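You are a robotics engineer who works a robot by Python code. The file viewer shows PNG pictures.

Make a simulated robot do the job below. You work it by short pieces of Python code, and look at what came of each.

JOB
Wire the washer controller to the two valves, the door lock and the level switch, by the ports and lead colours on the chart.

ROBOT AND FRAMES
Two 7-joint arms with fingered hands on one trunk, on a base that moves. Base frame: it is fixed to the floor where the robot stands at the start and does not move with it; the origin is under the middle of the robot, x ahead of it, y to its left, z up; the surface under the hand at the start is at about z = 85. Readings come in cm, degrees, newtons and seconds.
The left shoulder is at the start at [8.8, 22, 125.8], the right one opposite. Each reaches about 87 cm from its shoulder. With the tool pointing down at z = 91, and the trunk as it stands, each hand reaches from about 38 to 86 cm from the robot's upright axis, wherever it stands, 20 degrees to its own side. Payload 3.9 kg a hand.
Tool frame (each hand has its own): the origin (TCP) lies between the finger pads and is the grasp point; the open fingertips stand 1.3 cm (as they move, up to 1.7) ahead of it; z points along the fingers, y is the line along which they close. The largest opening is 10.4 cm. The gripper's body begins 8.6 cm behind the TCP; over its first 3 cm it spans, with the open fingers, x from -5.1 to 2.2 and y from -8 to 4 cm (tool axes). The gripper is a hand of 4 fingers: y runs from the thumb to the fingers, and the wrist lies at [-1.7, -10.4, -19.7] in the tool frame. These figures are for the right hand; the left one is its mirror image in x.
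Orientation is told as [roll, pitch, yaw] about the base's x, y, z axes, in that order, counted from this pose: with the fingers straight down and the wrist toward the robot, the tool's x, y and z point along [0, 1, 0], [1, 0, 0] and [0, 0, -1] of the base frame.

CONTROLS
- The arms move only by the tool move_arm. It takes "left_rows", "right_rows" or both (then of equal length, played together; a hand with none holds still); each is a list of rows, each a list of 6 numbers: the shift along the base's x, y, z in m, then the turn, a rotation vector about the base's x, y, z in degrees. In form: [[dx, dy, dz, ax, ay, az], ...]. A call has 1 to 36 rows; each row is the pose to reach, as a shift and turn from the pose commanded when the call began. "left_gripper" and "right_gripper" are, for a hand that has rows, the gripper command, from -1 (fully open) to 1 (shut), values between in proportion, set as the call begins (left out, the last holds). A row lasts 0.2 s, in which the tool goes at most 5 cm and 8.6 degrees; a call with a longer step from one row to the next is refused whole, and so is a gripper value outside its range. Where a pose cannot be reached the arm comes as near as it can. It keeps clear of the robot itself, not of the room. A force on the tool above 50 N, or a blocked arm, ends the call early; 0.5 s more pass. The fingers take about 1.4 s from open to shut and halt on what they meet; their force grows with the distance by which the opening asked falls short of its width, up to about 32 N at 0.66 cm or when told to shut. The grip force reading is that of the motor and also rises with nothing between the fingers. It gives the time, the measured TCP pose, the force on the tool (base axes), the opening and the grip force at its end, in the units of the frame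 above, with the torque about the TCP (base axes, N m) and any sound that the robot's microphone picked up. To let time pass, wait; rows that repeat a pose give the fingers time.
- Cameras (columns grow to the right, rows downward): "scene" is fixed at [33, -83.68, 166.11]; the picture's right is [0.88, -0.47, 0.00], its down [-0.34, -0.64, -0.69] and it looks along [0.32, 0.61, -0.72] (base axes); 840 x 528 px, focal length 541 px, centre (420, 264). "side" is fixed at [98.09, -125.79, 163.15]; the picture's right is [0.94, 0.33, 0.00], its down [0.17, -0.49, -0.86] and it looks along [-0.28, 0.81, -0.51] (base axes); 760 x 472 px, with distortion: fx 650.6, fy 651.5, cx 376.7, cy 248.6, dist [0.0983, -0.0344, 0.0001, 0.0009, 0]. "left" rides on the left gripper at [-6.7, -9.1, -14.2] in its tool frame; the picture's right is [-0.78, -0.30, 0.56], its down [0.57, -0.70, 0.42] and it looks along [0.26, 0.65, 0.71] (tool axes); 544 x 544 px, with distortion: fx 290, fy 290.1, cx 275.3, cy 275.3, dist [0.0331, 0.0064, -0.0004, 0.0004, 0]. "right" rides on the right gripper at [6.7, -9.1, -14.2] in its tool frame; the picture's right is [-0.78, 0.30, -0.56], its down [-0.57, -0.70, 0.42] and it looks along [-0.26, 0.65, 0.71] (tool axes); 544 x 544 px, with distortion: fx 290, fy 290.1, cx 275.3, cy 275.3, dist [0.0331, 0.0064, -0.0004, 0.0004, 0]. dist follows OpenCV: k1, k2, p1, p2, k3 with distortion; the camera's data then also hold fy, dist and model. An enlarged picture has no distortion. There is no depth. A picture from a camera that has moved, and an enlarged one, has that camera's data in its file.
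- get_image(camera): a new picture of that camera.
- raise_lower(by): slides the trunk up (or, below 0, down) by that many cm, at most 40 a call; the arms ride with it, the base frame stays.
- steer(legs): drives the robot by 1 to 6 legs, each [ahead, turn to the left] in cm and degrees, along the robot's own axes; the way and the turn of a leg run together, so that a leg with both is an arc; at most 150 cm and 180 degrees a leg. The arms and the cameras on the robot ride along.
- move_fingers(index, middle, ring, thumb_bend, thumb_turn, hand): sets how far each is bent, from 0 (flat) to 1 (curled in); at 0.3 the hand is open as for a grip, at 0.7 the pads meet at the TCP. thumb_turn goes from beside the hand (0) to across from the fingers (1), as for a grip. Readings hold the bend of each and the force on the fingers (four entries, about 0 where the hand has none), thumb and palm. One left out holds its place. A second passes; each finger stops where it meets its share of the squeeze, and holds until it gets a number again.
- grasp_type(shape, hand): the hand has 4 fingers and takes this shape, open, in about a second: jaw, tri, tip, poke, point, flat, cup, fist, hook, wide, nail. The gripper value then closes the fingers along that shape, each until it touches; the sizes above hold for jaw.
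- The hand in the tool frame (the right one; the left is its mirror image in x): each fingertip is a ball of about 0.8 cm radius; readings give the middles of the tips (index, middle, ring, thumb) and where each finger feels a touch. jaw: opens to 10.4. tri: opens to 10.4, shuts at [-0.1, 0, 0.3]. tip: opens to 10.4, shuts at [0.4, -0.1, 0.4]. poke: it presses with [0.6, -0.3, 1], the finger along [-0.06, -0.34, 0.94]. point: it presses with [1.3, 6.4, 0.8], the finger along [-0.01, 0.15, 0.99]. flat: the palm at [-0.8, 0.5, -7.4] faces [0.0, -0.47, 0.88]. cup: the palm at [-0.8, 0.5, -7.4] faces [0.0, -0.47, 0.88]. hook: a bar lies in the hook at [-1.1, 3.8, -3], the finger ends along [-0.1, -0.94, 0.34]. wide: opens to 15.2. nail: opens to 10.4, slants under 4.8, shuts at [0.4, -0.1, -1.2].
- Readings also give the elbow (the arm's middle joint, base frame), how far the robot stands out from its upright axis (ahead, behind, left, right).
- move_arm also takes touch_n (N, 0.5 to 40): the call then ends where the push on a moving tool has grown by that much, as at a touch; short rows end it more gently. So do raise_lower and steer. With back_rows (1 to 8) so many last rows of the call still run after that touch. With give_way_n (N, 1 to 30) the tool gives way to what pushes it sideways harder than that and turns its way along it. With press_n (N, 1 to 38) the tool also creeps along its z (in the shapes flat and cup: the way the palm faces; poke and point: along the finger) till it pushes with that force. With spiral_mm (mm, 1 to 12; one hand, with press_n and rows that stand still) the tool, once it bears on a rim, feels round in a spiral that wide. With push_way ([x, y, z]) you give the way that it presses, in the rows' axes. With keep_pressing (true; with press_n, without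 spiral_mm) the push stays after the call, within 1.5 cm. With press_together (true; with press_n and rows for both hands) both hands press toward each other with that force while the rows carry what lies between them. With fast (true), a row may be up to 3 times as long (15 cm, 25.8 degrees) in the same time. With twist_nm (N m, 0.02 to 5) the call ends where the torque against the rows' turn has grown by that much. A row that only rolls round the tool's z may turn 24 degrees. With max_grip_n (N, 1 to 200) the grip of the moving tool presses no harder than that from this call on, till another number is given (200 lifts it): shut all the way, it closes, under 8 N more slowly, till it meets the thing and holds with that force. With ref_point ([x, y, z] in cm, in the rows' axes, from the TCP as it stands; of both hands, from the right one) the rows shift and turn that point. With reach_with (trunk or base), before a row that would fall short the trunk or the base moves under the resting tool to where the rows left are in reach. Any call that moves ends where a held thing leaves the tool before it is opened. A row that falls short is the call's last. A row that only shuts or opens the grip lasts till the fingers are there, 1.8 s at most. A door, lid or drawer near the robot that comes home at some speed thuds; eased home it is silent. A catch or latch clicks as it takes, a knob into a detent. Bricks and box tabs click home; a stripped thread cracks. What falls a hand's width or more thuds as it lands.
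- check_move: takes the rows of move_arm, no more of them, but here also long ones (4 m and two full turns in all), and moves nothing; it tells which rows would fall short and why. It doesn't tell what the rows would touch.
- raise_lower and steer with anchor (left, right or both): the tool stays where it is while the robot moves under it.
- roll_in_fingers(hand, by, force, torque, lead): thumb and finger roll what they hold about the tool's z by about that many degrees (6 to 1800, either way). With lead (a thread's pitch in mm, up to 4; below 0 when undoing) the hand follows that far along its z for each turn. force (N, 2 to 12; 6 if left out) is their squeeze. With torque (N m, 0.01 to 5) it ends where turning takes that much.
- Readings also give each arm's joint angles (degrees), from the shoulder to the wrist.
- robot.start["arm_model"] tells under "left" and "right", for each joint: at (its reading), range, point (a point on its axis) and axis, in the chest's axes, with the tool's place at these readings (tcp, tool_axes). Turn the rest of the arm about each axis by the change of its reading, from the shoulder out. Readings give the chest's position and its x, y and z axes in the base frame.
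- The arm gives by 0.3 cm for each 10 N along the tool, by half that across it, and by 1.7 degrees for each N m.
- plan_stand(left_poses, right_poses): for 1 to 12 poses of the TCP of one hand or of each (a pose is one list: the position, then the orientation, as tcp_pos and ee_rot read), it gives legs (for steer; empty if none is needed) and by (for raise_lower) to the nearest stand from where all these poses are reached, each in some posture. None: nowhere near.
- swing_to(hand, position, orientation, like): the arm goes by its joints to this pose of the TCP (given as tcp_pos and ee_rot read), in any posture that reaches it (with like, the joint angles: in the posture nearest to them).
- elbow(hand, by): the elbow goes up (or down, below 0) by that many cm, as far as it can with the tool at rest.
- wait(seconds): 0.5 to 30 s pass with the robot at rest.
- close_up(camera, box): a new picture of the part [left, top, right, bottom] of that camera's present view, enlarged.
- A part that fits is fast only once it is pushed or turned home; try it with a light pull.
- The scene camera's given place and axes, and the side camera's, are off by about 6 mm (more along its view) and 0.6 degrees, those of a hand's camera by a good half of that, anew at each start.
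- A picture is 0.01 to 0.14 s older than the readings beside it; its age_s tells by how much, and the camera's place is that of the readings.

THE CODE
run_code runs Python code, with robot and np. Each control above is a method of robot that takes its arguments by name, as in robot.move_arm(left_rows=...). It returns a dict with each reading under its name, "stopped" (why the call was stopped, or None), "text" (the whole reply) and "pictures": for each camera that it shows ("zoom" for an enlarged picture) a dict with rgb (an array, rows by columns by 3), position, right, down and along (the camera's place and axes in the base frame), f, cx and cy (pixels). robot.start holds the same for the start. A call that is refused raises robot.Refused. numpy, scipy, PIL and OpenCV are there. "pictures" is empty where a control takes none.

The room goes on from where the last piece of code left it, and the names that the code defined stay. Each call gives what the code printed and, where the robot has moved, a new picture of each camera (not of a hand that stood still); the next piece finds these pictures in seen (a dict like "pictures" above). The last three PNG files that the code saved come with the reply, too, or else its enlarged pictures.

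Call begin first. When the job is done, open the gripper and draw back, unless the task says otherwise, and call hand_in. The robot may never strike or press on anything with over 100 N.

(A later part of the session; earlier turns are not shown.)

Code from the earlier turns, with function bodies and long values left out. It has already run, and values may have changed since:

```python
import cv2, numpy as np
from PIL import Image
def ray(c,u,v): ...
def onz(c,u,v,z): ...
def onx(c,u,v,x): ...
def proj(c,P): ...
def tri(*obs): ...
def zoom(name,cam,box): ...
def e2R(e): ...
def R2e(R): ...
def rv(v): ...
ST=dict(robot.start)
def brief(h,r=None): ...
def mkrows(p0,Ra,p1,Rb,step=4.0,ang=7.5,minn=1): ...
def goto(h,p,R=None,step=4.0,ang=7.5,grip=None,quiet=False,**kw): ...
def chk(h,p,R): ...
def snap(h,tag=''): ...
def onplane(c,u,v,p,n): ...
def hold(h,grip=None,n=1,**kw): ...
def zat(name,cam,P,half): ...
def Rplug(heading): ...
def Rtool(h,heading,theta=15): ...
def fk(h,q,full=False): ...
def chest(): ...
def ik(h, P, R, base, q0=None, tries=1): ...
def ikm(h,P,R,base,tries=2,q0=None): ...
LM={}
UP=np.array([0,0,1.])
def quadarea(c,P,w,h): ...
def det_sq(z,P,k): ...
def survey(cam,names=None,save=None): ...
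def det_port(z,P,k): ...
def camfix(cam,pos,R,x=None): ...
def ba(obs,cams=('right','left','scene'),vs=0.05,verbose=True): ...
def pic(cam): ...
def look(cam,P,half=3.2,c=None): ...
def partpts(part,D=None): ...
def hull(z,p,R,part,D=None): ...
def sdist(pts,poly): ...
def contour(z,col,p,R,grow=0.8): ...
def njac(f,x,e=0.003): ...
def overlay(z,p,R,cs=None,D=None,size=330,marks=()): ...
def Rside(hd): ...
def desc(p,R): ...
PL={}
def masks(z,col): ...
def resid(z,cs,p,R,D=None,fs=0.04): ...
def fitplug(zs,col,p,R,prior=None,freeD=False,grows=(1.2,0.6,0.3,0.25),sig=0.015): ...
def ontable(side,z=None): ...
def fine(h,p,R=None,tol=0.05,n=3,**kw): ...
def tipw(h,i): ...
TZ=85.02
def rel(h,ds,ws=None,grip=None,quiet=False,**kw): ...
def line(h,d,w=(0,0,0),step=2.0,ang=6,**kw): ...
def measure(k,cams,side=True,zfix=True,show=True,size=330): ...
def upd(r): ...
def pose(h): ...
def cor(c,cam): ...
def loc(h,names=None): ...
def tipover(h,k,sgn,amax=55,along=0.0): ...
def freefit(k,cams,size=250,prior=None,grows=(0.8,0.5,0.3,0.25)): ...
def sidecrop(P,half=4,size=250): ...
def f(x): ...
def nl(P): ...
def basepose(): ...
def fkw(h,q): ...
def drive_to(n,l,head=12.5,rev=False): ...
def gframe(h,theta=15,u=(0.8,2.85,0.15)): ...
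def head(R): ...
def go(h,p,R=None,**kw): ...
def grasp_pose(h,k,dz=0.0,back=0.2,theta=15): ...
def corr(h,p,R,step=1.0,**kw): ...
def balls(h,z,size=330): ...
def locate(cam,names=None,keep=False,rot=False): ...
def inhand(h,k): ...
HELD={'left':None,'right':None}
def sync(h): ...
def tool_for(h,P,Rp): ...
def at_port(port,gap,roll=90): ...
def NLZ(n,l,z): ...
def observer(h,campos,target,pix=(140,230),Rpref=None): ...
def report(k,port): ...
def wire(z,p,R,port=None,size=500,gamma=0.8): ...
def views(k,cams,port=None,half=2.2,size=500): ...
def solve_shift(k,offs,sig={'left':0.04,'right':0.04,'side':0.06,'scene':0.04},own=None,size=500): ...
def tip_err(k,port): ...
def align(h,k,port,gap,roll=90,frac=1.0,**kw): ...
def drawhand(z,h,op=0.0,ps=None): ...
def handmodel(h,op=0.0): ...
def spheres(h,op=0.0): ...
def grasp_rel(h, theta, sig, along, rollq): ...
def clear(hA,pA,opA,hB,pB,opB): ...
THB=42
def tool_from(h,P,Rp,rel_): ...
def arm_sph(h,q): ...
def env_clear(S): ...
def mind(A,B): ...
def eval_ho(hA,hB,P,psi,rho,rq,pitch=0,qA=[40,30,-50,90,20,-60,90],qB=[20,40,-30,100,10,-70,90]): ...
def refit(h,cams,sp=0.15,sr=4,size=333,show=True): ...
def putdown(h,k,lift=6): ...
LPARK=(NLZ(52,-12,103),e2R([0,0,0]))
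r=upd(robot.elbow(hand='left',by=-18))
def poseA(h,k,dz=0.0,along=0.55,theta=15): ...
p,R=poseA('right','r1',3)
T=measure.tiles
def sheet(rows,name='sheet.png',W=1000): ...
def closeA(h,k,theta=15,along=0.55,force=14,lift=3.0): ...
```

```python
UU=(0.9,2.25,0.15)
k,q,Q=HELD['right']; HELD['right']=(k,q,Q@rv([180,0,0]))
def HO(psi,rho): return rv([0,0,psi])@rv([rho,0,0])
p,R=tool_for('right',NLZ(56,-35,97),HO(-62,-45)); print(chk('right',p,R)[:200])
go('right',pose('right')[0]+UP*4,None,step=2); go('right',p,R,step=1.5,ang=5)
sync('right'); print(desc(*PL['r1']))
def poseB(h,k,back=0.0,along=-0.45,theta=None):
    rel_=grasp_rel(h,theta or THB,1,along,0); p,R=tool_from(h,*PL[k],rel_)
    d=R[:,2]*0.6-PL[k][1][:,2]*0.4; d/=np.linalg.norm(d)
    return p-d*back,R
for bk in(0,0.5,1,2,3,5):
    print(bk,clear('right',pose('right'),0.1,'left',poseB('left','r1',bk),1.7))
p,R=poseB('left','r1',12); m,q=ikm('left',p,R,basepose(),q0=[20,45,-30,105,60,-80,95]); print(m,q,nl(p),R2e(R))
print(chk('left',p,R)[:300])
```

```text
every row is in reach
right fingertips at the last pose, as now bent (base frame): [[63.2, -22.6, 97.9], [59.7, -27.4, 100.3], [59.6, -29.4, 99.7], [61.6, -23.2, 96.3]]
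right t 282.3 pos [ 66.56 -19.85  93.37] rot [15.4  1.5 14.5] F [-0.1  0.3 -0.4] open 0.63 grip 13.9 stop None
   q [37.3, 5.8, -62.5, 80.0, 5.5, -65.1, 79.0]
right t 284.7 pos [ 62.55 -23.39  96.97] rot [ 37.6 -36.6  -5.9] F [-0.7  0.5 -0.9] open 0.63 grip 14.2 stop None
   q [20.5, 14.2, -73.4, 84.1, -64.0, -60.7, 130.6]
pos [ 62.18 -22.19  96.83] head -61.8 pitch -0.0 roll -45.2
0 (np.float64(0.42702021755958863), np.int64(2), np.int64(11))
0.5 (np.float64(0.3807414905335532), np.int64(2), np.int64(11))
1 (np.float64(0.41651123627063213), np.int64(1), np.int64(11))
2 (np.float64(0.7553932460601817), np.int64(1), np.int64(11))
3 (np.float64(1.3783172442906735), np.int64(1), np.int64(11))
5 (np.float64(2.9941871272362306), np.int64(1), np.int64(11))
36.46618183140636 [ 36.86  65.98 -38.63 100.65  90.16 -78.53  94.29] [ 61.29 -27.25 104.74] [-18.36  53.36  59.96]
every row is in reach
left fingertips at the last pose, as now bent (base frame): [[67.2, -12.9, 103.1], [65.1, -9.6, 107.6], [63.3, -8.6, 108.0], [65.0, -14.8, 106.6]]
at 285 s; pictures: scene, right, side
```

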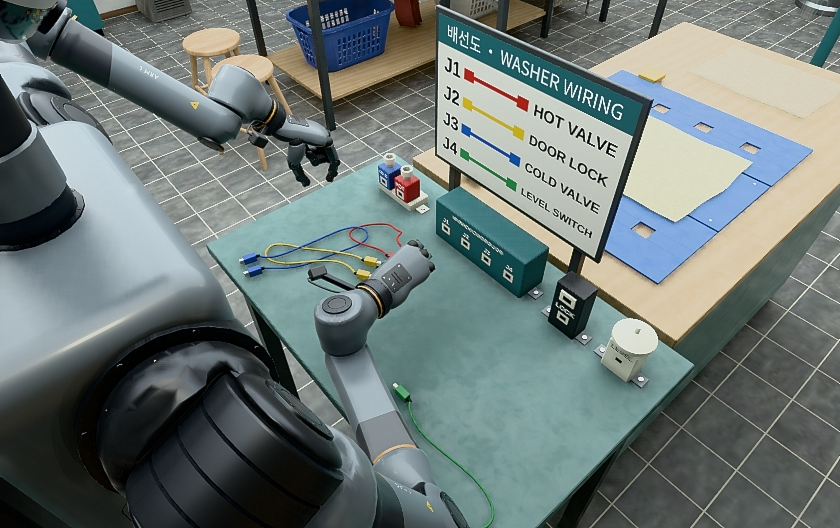

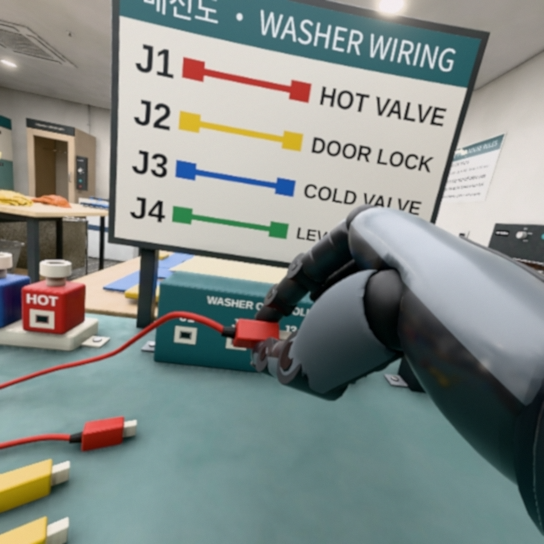

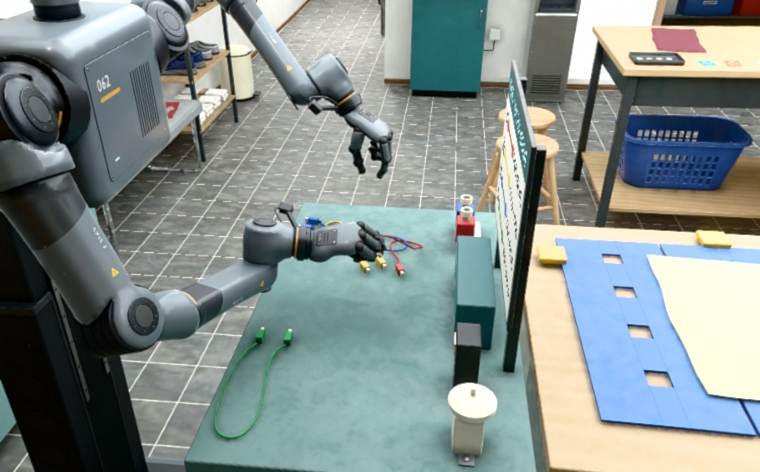

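```python
go('left',p,R,grip=0.36)
p,R=poseB('left','r1',3.0); go('left',p,R,step=1.5,touch_n=4)
print(ST['left_opening'],ST['left_fingertips'])
p,R=poseB('left','r1',0); print(chk('left',p,R)[:300])
loc('right'); loc('left')
T=refit('right',['right','left'],size=333,show=False)
sheet([T,[overlay(balls('left',look('side',PL['r1'][0],5)),*PL['r1'],size=333)]])
```

```text
left t 287.9 pos [ 65.75 -13.4  105.  ] rot [-18.3  53.3  60.1] F [ 0.4 -0.9  1. ] open 3.4 grip 0.1 stop None
   q [56.9, 75.8, -65.5, 101.3, 103.6, -65.5, 92.8]
left t 292.1 pos [ 62.73 -19.31  98.6 ] rot [-18.3  53.2  59.9] F [ 0.  -0.7 -0.1] open 3.4 grip 0.0 stop None
   q [51.2, 73.2, -69.9, 110.0, 92.5, -56.3, 102.8]
3.4 [[-0.82, 2.37, 0.37], [1.06, -0.34, -4.58], [3.0, -0.7, -5.4], [-0.01, -2.49, 0.3]]
every row is in reach
left fingertips at the last pose, as now bent (base frame): [[63.2, -20.7, 94.9], [61.0, -17.5, 99.5], [59.2, -16.5, 99.9], [60.9, -22.9, 98.7]]
right ['rL', 'rR', 'yL', 'yR', 'bR', 'gR', 'HOT', 'J1'] offset [0.05 0.06 0.  ] res 0.05
left ['J1', 'J2', 'J3', 'J4'] offset [-0.03 -0.15  0.1 ] res 0.02
r1 pos [ 62.34 -22.09  96.78] head -64.6 pitch 0.3 roll -48.4 [-0.   -0.   -0.01  0.01 -0.01  0.  ]
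in hand [ 0.99 -0.43  0.72]
at 292 s; pictures: scene, left, side, sheet.png
```

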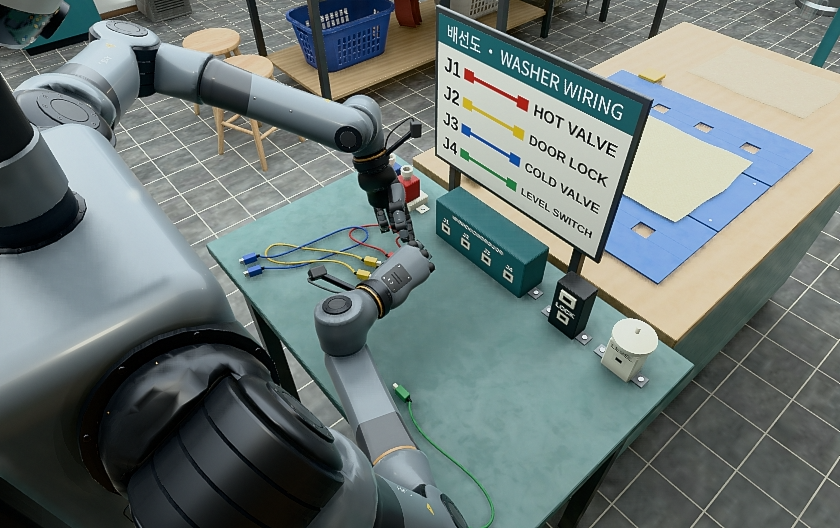

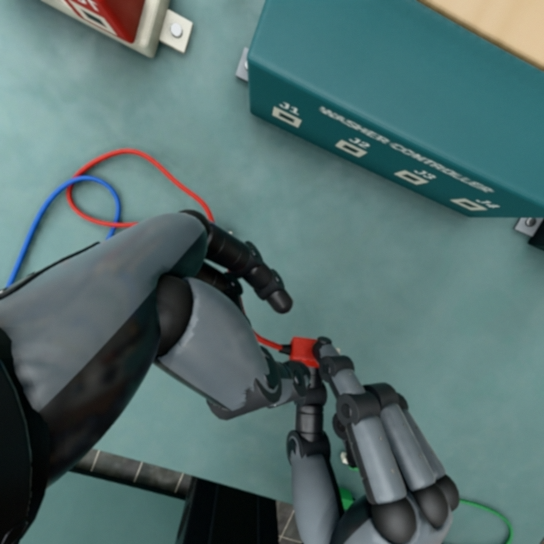

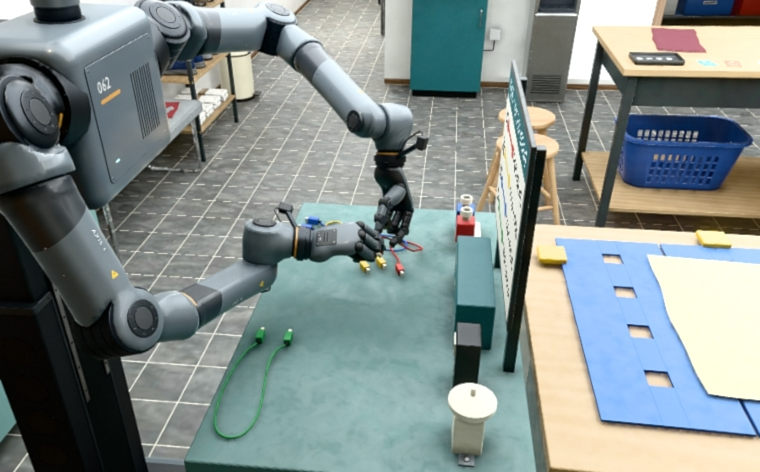

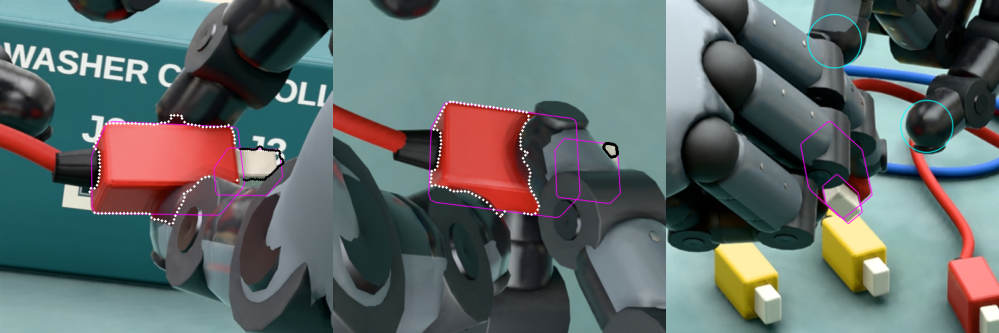

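```python
p,R=poseB('left','r1',0); r=corr('left',p,R,step=0.3,touch_n=3)
print(ST['left_touch'],ST['left_finger forces'],ST['right_finger forces'])
loc('right'); loc('left')
T=refit('right',['right','left'],size=333,show=False)
p,R=poseB('left','r1',0); print('err in plug frame',PL['r1'][1].T@(pose('left')[0]-p))
sheet([[overlay(balls('left',look(c,PL['r1'][0],4)),*PL['r1'],size=333) for c in('right','left','side')]])
```

```text
left t 294.5 pos [ 61.88 -20.98  96.68] rot [-15.1  56.2  59.5] F [ 1.   1.2 -0.9] open 3.4 grip 0.1 stop None
None [0.1, 0.1, 0.0, 0.0, 0.1, 0.0] [13.3, 0.1, 0.0, 0.0, 13.7, 0.0]
right ['rR', 'yL', 'yR', 'bL', 'bR', 'gR', 'HOT'] offset [0.04 0.07 0.01] res 0.05
left ['J1', 'J2', 'J3', 'J4'] offset [-0.19 -0.15  0.09] res 0.01
r1 pos [ 62.35 -22.09  96.75] head -64.8 pitch 2.1 roll -46.9 [-0.    0.01 -0.01  0.01 -0.02  0.  ]
in hand [ 0.87 -0.56  0.85]
err in plug frame [-0.18 -0.14 -0.08]
at 302 s; pictures: scene, left, side, sheet.png
```

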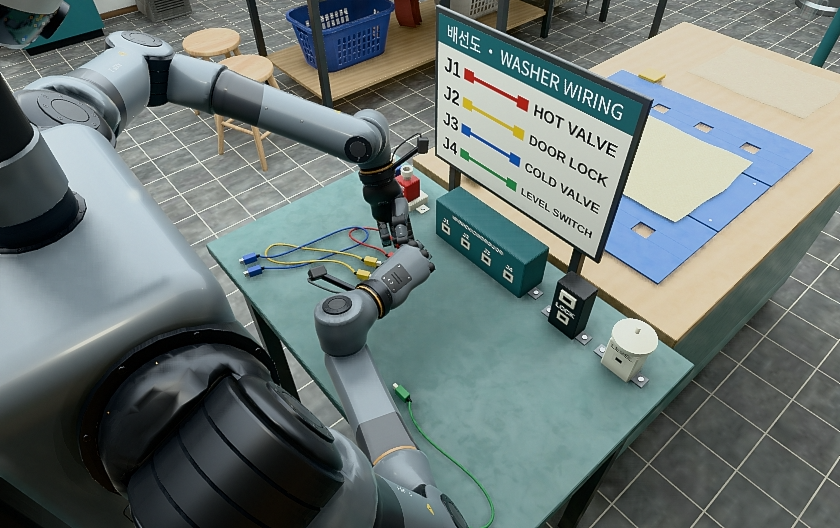

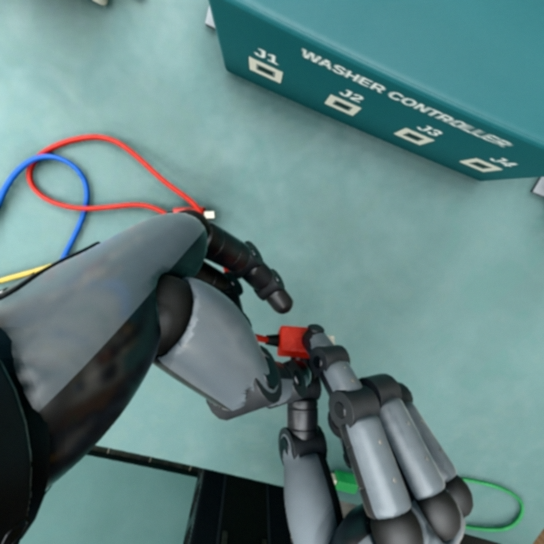

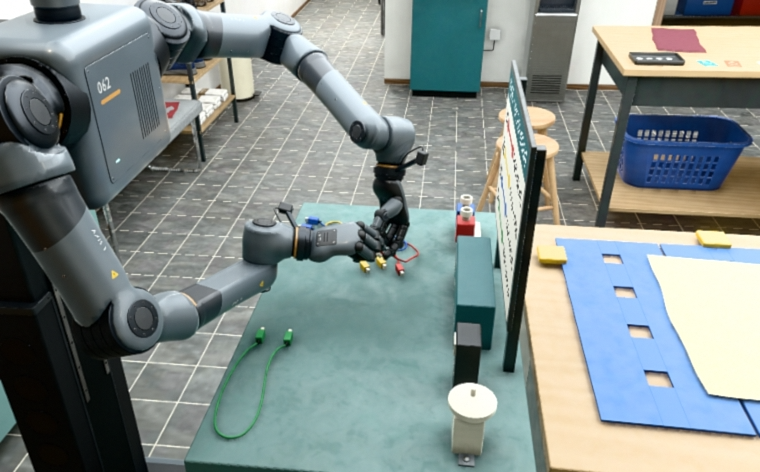

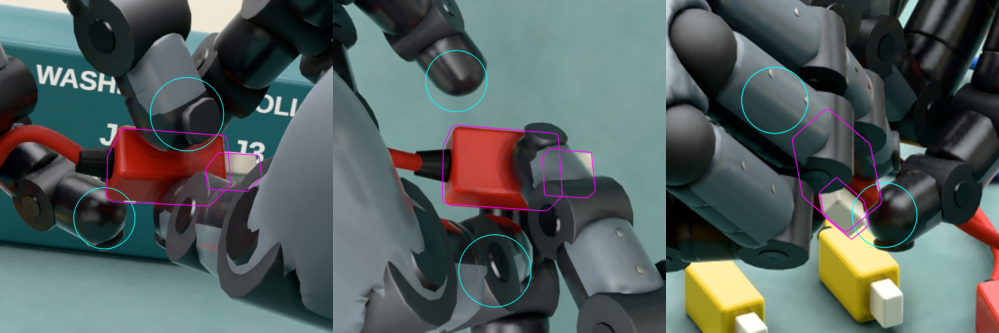

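```python
def handover(hA,hB,k,force=20):
    hold(hB,1.0,max_grip_n=force); hold(hB,n=2); print(hB,ST[hB+'_finger forces'],ST[hB+'_fingertips'],ST[hB+'_ft_force'],'| A',ST[hA+'_finger forces'])
    f=ST[hB+'_finger forces']
    if min(f[0],f[4])<5: print('no hold'); return False
    rel_=grasp_rel(hB,THB,1,-0.45,0); Q=rel_[1].T; HELD[hB]=(k,-Q@rel_[0],Q); HELD[hA]=None
    hold(hA,0.5); hold(hA,n=2); print(hB,ST[hB+'_finger forces'],ST[hA+'_opening'],ST[hA+'_touch'])
    R=pose(hA)[1]; d=PL[k][1][:,0]*0.6-R[:,2]*0.8; d/=np.linalg.norm(d)
    line(hA,d*7,step=0.7,touch_n=4); print(hB,ST[hB+'_finger forces'])
    return True
line('left',PL['r1'][1]@[0.15,0.1,0.03])
handover('right','left','r1')
loc('right'); loc('left')
refit('left',['left','right','side'],size=333)
print(HELD['left'][2].T@grasp_rel('left',THB,1,-0.45,0)[1].T)
```

```text
left t 304.7 pos [ 62.09 -21.05  96.57] rot [-15.2  56.2  59.5] F [0.2 0.9 0.4] open 3.45 grip 0.0 stop None
left [9.4, 0.0, 0.1, 0.0, 8.1, 0.0] [[-0.7, 0.72, 0.42], [1.1, -0.35, -5.63], [3.02, -0.52, -6.3], [0.07, -1.93, 0.37]] [1.7, 1.4, 0.1] | A [12.9, 0.1, 0.0, 0.0, 13.9, 0.1]
left [8.5, 0.0, 0.0, 0.0, 8.5, 0.1] 2.62 None
right t 312.8 pos [ 61.42 -29.62 100.2 ] rot [ 37.6 -36.5  -5.9] F [ 0.4 -0.1  0.3] open 2.62 grip 0.0 stop None
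left [8.4, 0.0, 0.0, 0.0, 8.4, 0.0]
right ['rR', 'yL', 'yR', 'bL', 'bR', 'gL', 'gR', 'J3'] offset [-0.08 -0.02  0.06] res 0.02
left ['J1', 'J2', 'J3', 'J4'] offset [ 0.19 -0.02  0.09] res 0.02
r1 pos [ 62.23 -22.1   96.78] head -66.0 pitch 0.2 roll -44.4 [ 0.01 -0.01 -0.   -0.    0.02  0.01 -0.03 -0.02 -0.01]
in hand [-0.31 -0.5   0.62]
[[ 1.   -0.01 -0.02]
 [ 0.01  1.    0.07]
 [ 0.02 -0.07  1.  ]]
at 317 s; pictures: scene, right, left, side, sheet.png
```

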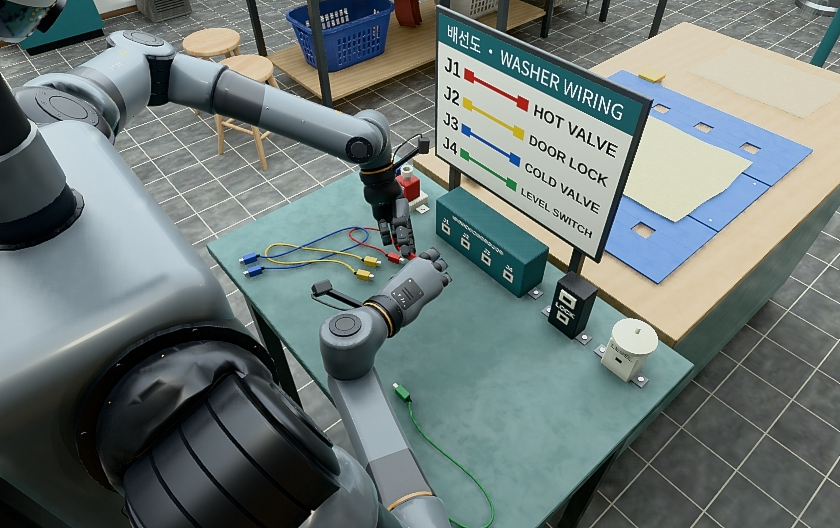

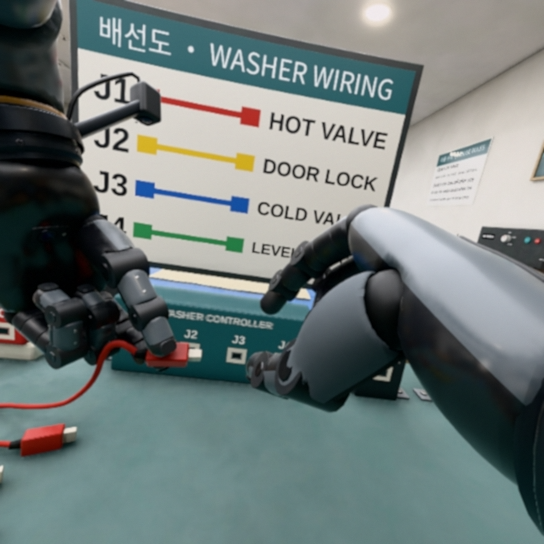

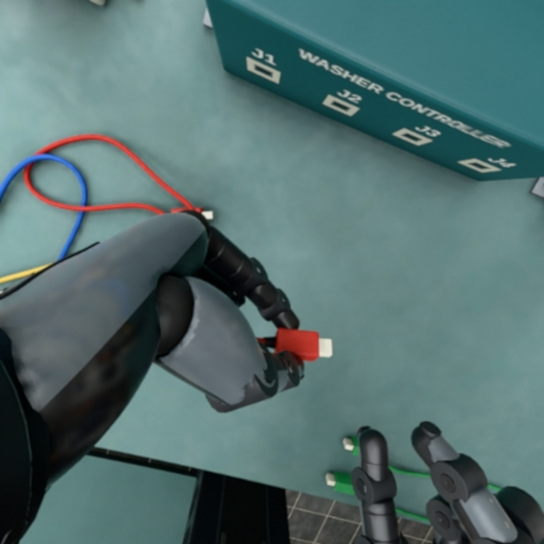

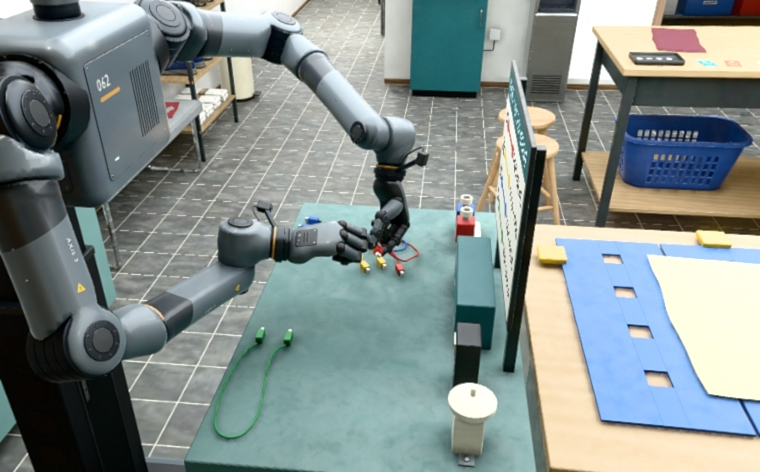

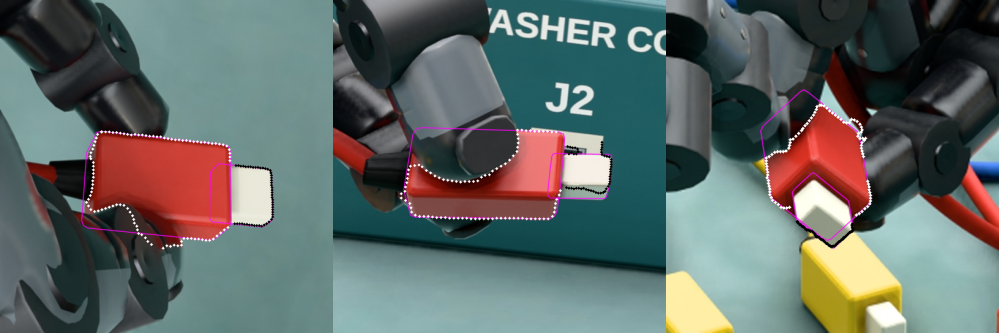

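```python
hold('left',1.0,max_grip_n=20); hold('left',n=3); print(ST['left_finger forces'],ST['left_fingertips'],ST['left_grip_force'])
T=refit('left',['left','right','side'],size=250,show=False)
def obs_pose(port,d=(-27.5,-40,16)):
    P=LM[port]; return observer('right',P+NLZ(*d),P,Rpref=e2R([0,-15,45]))
p,R=obs_pose('HOT'); go('right',p+NLZ(-2,-4,2),R,step=2.5)
p,R=tool_for('left',NLZ(58,-24,95),HO(-25,-20)); print(chk('left',p,R)[:100]); go('left',p,R,step=1.5,ang=5)
p,R=tool_for('left',*at_port('HOT',7,0)); print(chk('left',p+UP*2,R)[:100]); go('left',p+UP*2,R,step=1.5,ang=5)
p,R=tool_for('left',*at_port('HOT',4,0)); go('left',p,R,step=1.0,ang=5)
loc('left'); loc('right',['HOT','J1','J2','yL','bL','gL'])
T2=refit('left',['left','right','side'],size=333,show=False); report('r1','HOT'); print(ST['left_finger forces'])
sheet([T2])
```

```text
[8.5, 0.1, 0.1, 0.0, 8.4, 0.1] [[-0.7, 0.72, 0.42], [1.13, -0.22, -5.84], [2.99, -0.44, -6.43], [0.21, -1.83, 0.2]] 9.3
r1 pos [ 62.22 -22.11  96.76] head -66.0 pitch 0.1 roll -44.0 [ 0.02 -0.01 -0.    0.    0.01  0.01 -0.03 -0.02 -0.01]
in hand [-0.3  -0.5   0.65]
right t 325.8 pos [ 67.1  -36.12  99.37] rot [ 11.4 -34.8  47.7] F [ 0.  -0.5 -0.2] open 2.62 grip 0.1 stop None
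   q [28.3, 54.5, -66.1, 102.5, -62.8, -11.3, 127.0]
every row is in reach
left fingertips at the last pose, as now bent (base frame): [[62.1, -9.6, 94.7
left t 328.3 pos [ 61.22 -10.15  95.1 ] rot [-32.   34.9  88.3] F [-0.1 -0.3 -0.1] open 1.04 grip 9.3 stop None
   q [30.5, 82.3, -69.9, 122.5, 32.3, -47.6, 167.1]
every row is in reach
left fingertips at the last pose, as now bent (base frame): [[62.9, 2.8, 91.1]
left t 331.2 pos [62.63  1.79 91.15] rot [-40.   16.5 122.5] F [-0.2  0.3 -0.2] open 0.3 grip 19.6 stop None
   q [9.0, 47.0, -38.8, 99.4, 1.5, -83.0, 172.6]
left t 332.9 pos [65.54  2.51 89.09] rot [-40.3  16.3 121.9] F [ 0.8  0.4 -0.1] open 0.29 grip 19.8 stop None
   q [11.1, 38.2, -34.8, 88.7, -3.6, -78.7, 167.0]
left ['COLD', 'HOT'] offset [ 0.13 -0.02  0.08] res 0.01
right ['HOT', 'J1', 'J2', 'yL', 'bL', 'gL'] offset [-0.14  0.1   0.06] res 0.03
r1 pos [66.63  2.41 88.94] head 0.2 pitch 6.3 roll 3.3 [ 0.01  0.    0.    0.02 -0.    0.03 -0.02 -0.04 -0.05]
in hand [-0.34 -0.5   0.8 ]
tip rel port n,l,z [-3.8  -0.43 -0.34] yaw err -12.5 pitch 6.3 roll 3.3
[20.0, 0.1, 0.0, 0.1, 20.0, 0.0]
at 333 s; pictures: scene, right, left, side, sheet.png
```

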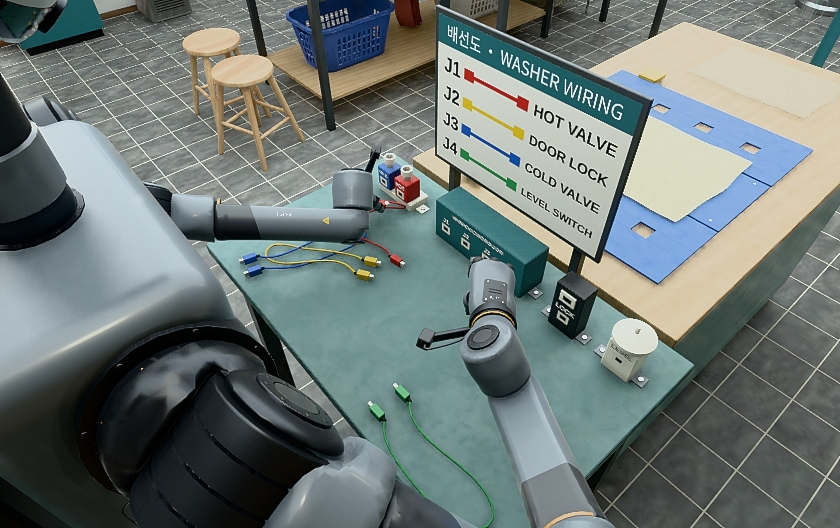

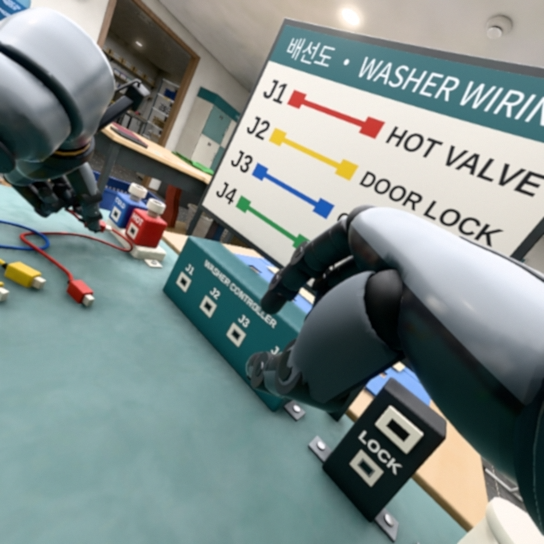

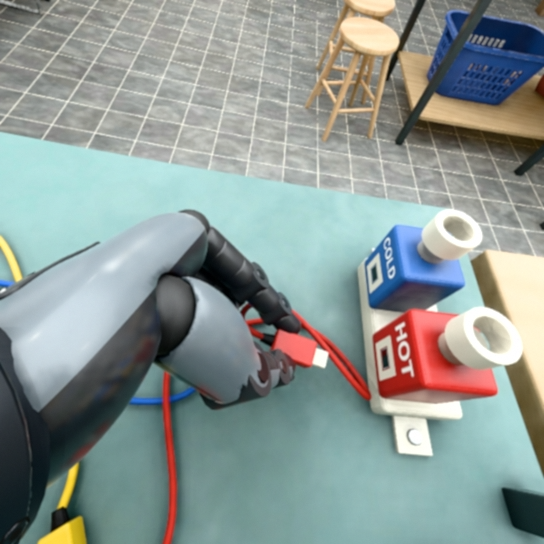

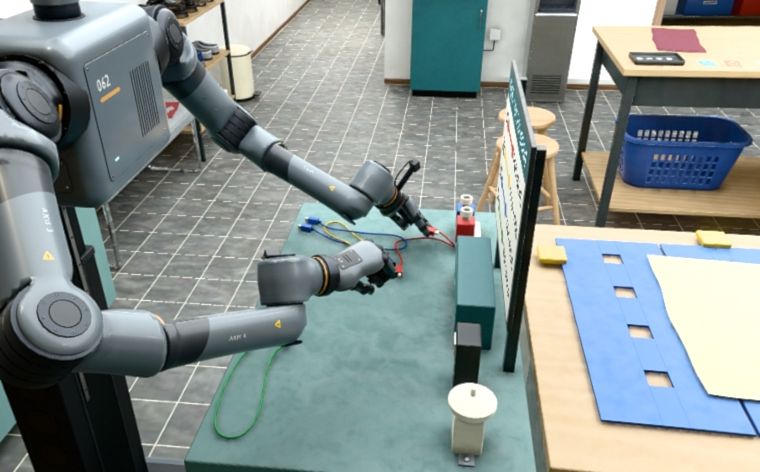

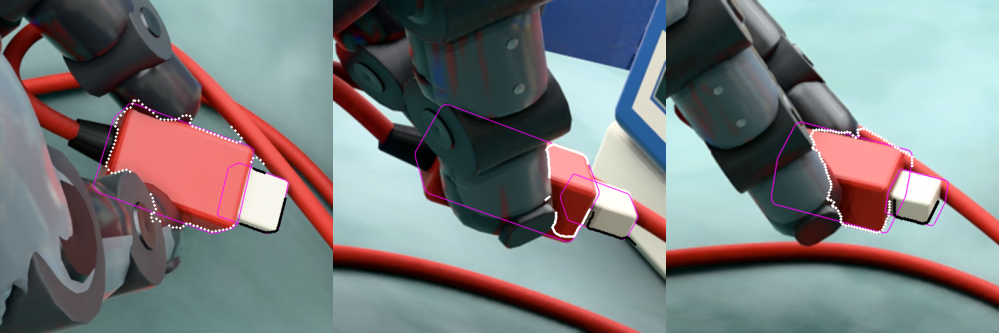

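```python
print(ST['left_fingertips'],ST['left_touch'],ST['left_bend'])
T2=refit('left',['left','right','side'],size=333,show=False,sr=15,sp=0.3); report('r1','HOT')
def crop(cam,P,half,size=500,gamma=0.8):
    z=look(cam,P,half); t=(255*(z['rgb']/255.)**gamma).astype(np.uint8); H,W=t.shape[:2]
    if W>H: t=t[:,(W-H)//2:(W+H)//2]
    return cv2.resize(t,(size,size),interpolation=cv2.INTER_AREA)
sheet([views('r1',['left','right','side'],'HOT',size=333),[crop('right',PL['r1'][0]-UP*2,9),crop('side',PL['r1'][0]-UP*2,11)]])
```

```text
[[-0.71, 0.66, 0.55], [1.13, -0.22, -5.84], [2.99, -0.44, -6.43], [0.75, -1.51, 0.25]] [[-0.49, 0.21, 0.44], None, None, [0.33, -1.21, 0.27]] [0.7, 1.0, 1.0, 0.64, 1.0]
r1 pos [66.62  2.29 89.11] head 2.9 pitch 11.6 roll -0.8 [ 0.03  0.02  0.01  0.02 -0.02  0.02 -0.05 -0.05 -0.05]
in hand [-0.41 -0.63  0.65]
tip rel port n,l,z [-3.85 -0.43 -0.37] yaw err -9.7 pitch 11.6 roll -0.8
at 333 s; pictures: sheet.png
```

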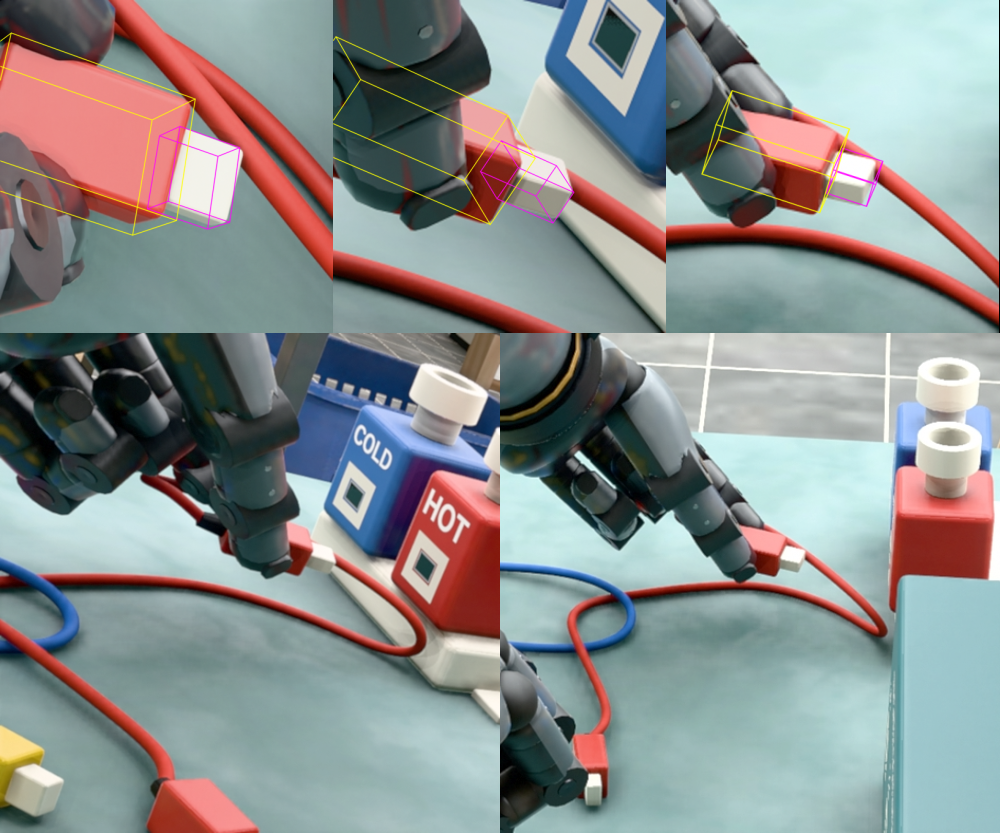

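```python
hold('left',1.0,max_grip_n=12,n=4); print(ST['left_finger forces'],ST['left_fingertips'])
line('left',NLZ(-9,3,0),step=1.5); print(ST['left_finger forces'],ST['left_fingertips'])
for tt in(0.95,0.9,0.85):
    r=upd(robot.move_fingers(thumb_turn=tt,hand='right')); print(tt,ST['right_bend'],ST['right_fingertips'],ST['right_shape'])
r=upd(robot.move_fingers(index=0.66,thumb_bend=0.66,thumb_turn=0.9,hand='right')); print(ST['right_bend'],ST['right_fingertips'],ST['right_opening'])
hold('right',0.45); hold('right',n=2); print(ST['right_bend'],ST['right_fingertips'],ST['right_opening'])
loc('left'); loc('right',['HOT','J1','J2','yL','bL','gL'])
T2=refit('left',['left','right','side'],size=333,show=False,sr=15,sp=0.3); report('r1','HOT')
sheet([views('r1',['left','right','side'],'HOT',size=333)])
```

```text
[15.3, 0.0, 0.0, 0.1, 15.4, 0.0] [[-0.63, 0.49, 0.52], [1.13, -0.22, -5.84], [2.99, -0.44, -6.43], [0.66, -1.74, 0.22]]
left t 335.8 pos [56.07  3.36 89.19] rot [-40.4  16.4 121.8] F [-0.1  0.7 -0.9] open 0.0 grip 12.0 stop None
[15.7, 0.0, 0.0, 0.0, 15.8, 0.0] [[-0.74, 0.62, 0.41], [1.13, -0.22, -5.84], [2.99, -0.44, -6.43], [0.66, -1.74, 0.22]]
0.95 [0.6, 0.93, 0.95, 0.61, 0.96] [[0.9, 1.92, 0.48], [-1.16, -0.3, -4.67], [-2.98, -0.71, -5.39], [0.69, -2.31, 0.36]] fingers
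0.9 [0.6, 0.93, 0.95, 0.61, 0.91] [[0.9, 1.92, 0.48], [-1.16, -0.3, -4.67], [-2.98, -0.71, -5.39], [1.42, -2.42, 0.39]] fingers
0.85 [0.6, 0.93, 0.95, 0.6, 0.86] [[0.9, 1.92, 0.48], [-1.16, -0.3, -4.67], [-2.98, -0.71, -5.39], [2.03, -2.36, 0.33]] fingers
[0.65, 0.93, 0.95, 0.65, 0.92] [[0.87, 1.34, 0.4], [-1.16, -0.3, -4.67], [-2.98, -0.71, -5.39], [1.26, -1.63, 0.27]] 1.4
[0.59, 0.93, 0.95, 0.6, 1.0] [[1.0, 2.15, 0.41], [-1.16, -0.3, -4.67], [-2.98, -0.71, -5.39], [-0.08, -2.25, 0.33]] 2.58
left ['COLD'] offset [-0.02 -0.06 -0.06] res 0.0
right ['HOT', 'J1', 'J2', 'yL', 'bL', 'gL'] offset [-0.15  0.1   0.06] res 0.03
r1 pos [57.24  3.18 88.98] head 1.4 pitch 11.6 roll 9.3 [-0.07  0.03  0.01  0.07 -0.07  0.04 -0.06 -0.05 -0.04]
in hand [-0.49 -0.59  0.76]
tip rel port n,l,z [-12.82   2.42  -0.51] yaw err -11.3 pitch 11.6 roll 9.3
at 341 s; pictures: scene, left, side, sheet.png
```

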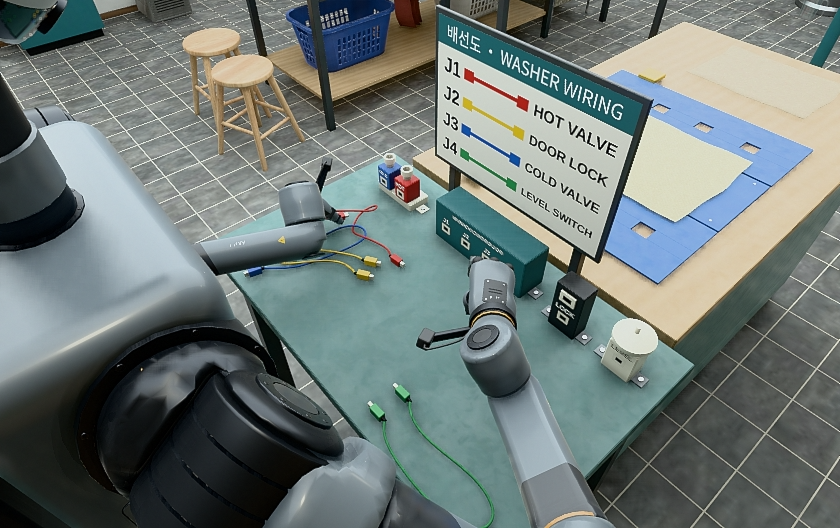

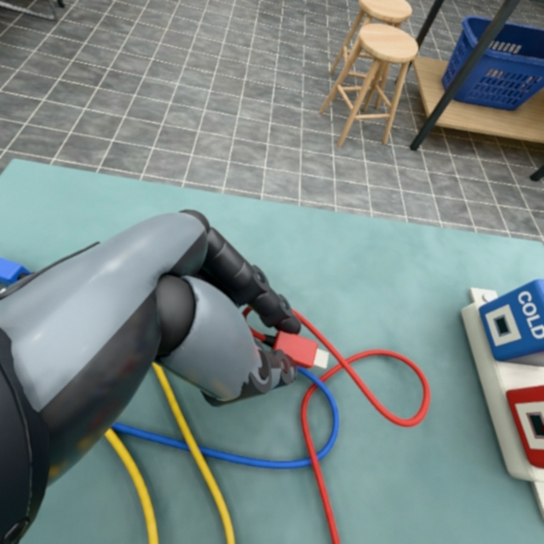

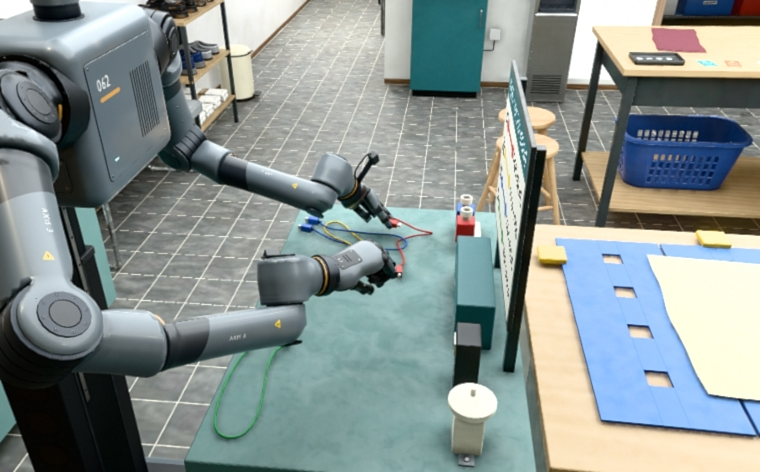

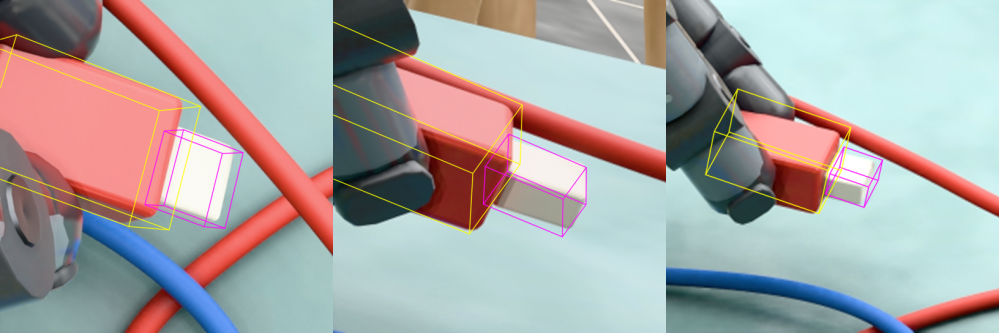

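```python
p,R=tool_for('left',NLZ(56,-22,97),HO(-25,0)); print(chk('left',p,R)[:100]); go('left',p,R,step=1.5,ang=5)
loc('left'); loc('right',['HOT','J1','J2','yL','bL','gL'])
T2=refit('left',['left','right','side','scene'],size=250,show=False,sr=15,sp=0.3); report('r1','HOT')
sheet([T2,views('r1',['left','right','side'],size=333)])
```

```text
every row is in reach
left fingertips at the last pose, as now bent (base frame): [[59.3, -8.0, 96.8
left t 343.2 pos [58.53 -8.81 96.8 ] rot [-45.9  30.3  94.4] F [ 0.5 -0.2  0. ] open 0.01 grip 12.3 stop None
   q [-17.6, 33.0, -18.0, 124.9, -1.8, -67.0, 139.4]
left ['COLD', 'HOT', 'J1', 'J2', 'J3'] offset [ 0.08 -0.07 -0.08] res 0.03
right ['HOT', 'J1', 'J2', 'yL', 'bL', 'gL'] offset [-0.15  0.08  0.07] res 0.03
r1 pos [59.37 -9.26 96.72] head -25.7 pitch -6.8 roll -3.2 [ 0.03  0.01  0.01  0.   -0.01 -0.03 -0.06 -0.05 -0.04  0.02 -0.01  0.  ]
in hand [-0.39 -0.38  0.7 ]
tip rel port n,l,z [-13.83 -11.14   7.95] yaw err -38.3 pitch -6.8 roll -3.2
at 343 s; pictures: scene, left, side, sheet.png
```

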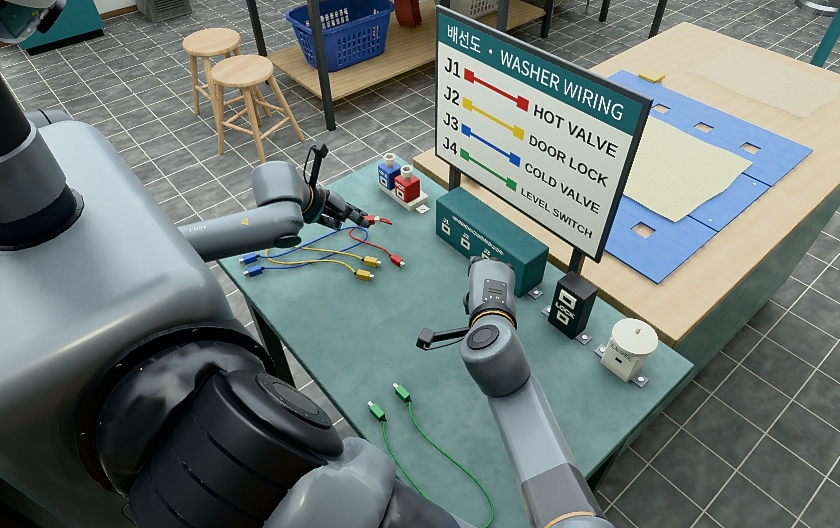

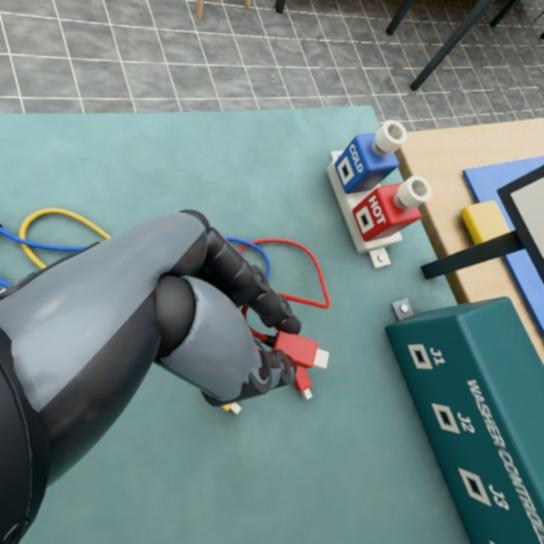

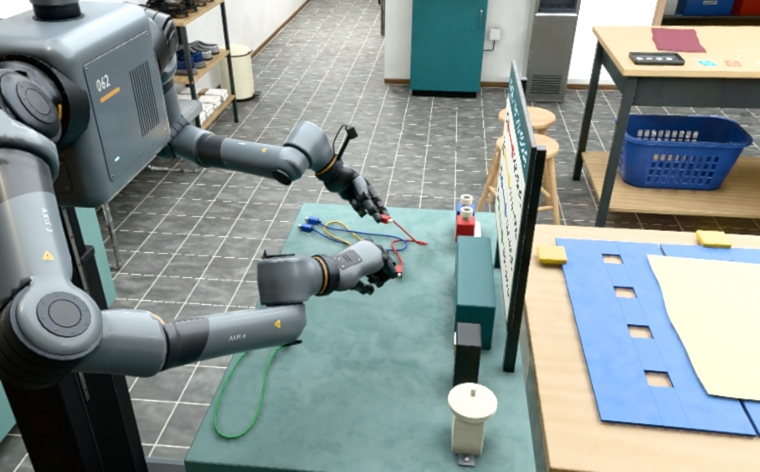

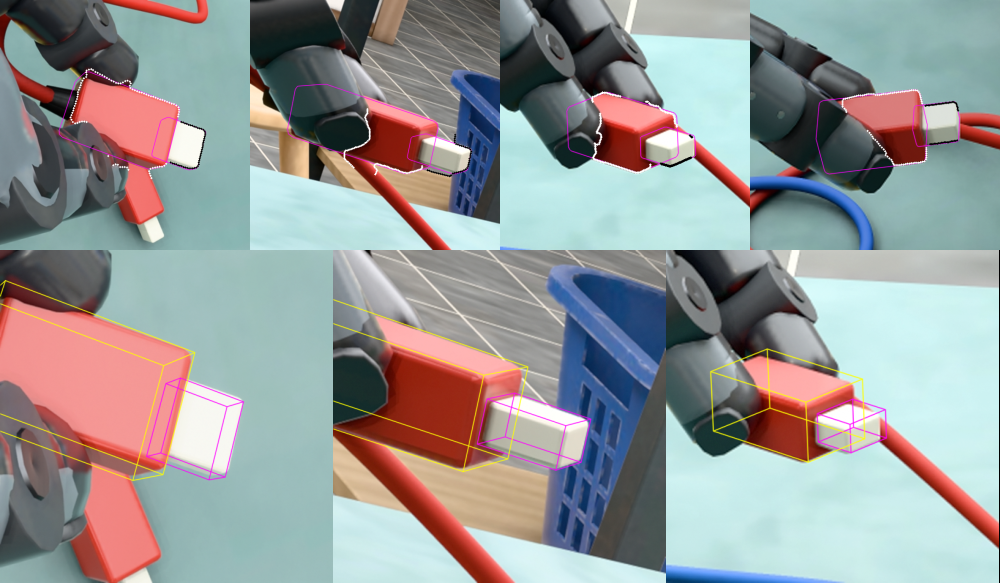

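```python
p,R=tool_for('left',*at_port('HOT',5,0)); print(chk('left',p+UP*6,R)[:100]); go('left',p+UP*6,R,step=1.5,ang=5)
go('left',p,R,step=1.0)
p,R=tool_for('left',*at_port('HOT',1.5,0)); loc('left'); corr('left',p,R,step=0.8,touch_n=4)
loc('left'); loc('right',['HOT','J1','J2','yL','bL','gL'])
T2=refit('left',['left','right','side'],size=333,show=False,sr=2,sp=0.15); report('r1','HOT'); print(ST['left_joint angles'],ST['left_finger forces'])
sheet([views('r1',['left','right','side'],'HOT',size=500)])
```

```text
every row is in reach
left fingertips at the last pose, as now bent (base frame): [[64.6, 3.1, 95.2]
left t 345.4 pos [64.49  1.97 95.23] rot [-41.2  24.1 135. ] F [ 1.4 -0.4  0.4] open 0.01 grip 12.5 stop None
   q [6.9, 17.0, -12.2, 95.3, -18.1, -89.1, 157.3]
left t 347.3 pos [64.53  1.91 89.32] rot [-41.3  24.1 134.8] F [ 0.  -0.4 -1.2] open 0.01 grip 12.3 stop None
   q [5.9, 12.7, -11.1, 85.6, -22.9, -79.4, 159.6]
left ['COLD', 'HOT'] offset [0.14 0.06 0.02] res 0.01
left t 349.0 pos [67.79  2.54 89.05] rot [-41.3  24.  135.4] F [ 0.7 -0.4  0.2] open 0.01 grip 12.1 stop None
left ['COLD', 'HOT'] offset [-0.06  0.01 -0.02] res 0.01
right ['HOT', 'J1', 'J2', 'yL', 'bL', 'gL'] offset [-0.16  0.08  0.08] res 0.03
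r1 pos [68.82  2.71 88.84] head 13.4 pitch -0.3 roll -2.5 [ 0.03  0.05  0.02  0.03 -0.02  0.03 -0.06 -0.06 -0.06]
in hand [-0.42 -0.53  0.94]
tip rel port n,l,z [-1.53 -0.1  -0.19] yaw err 0.8 pitch -0.3 roll -2.5
[12.5, 12.2, -10.6, 77.3, -22.3, -78.1, 160.6] [15.8, 0.0, 0.1, 0.0, 15.7, 0.0]
at 349 s; pictures: scene, left, side, sheet.png
```

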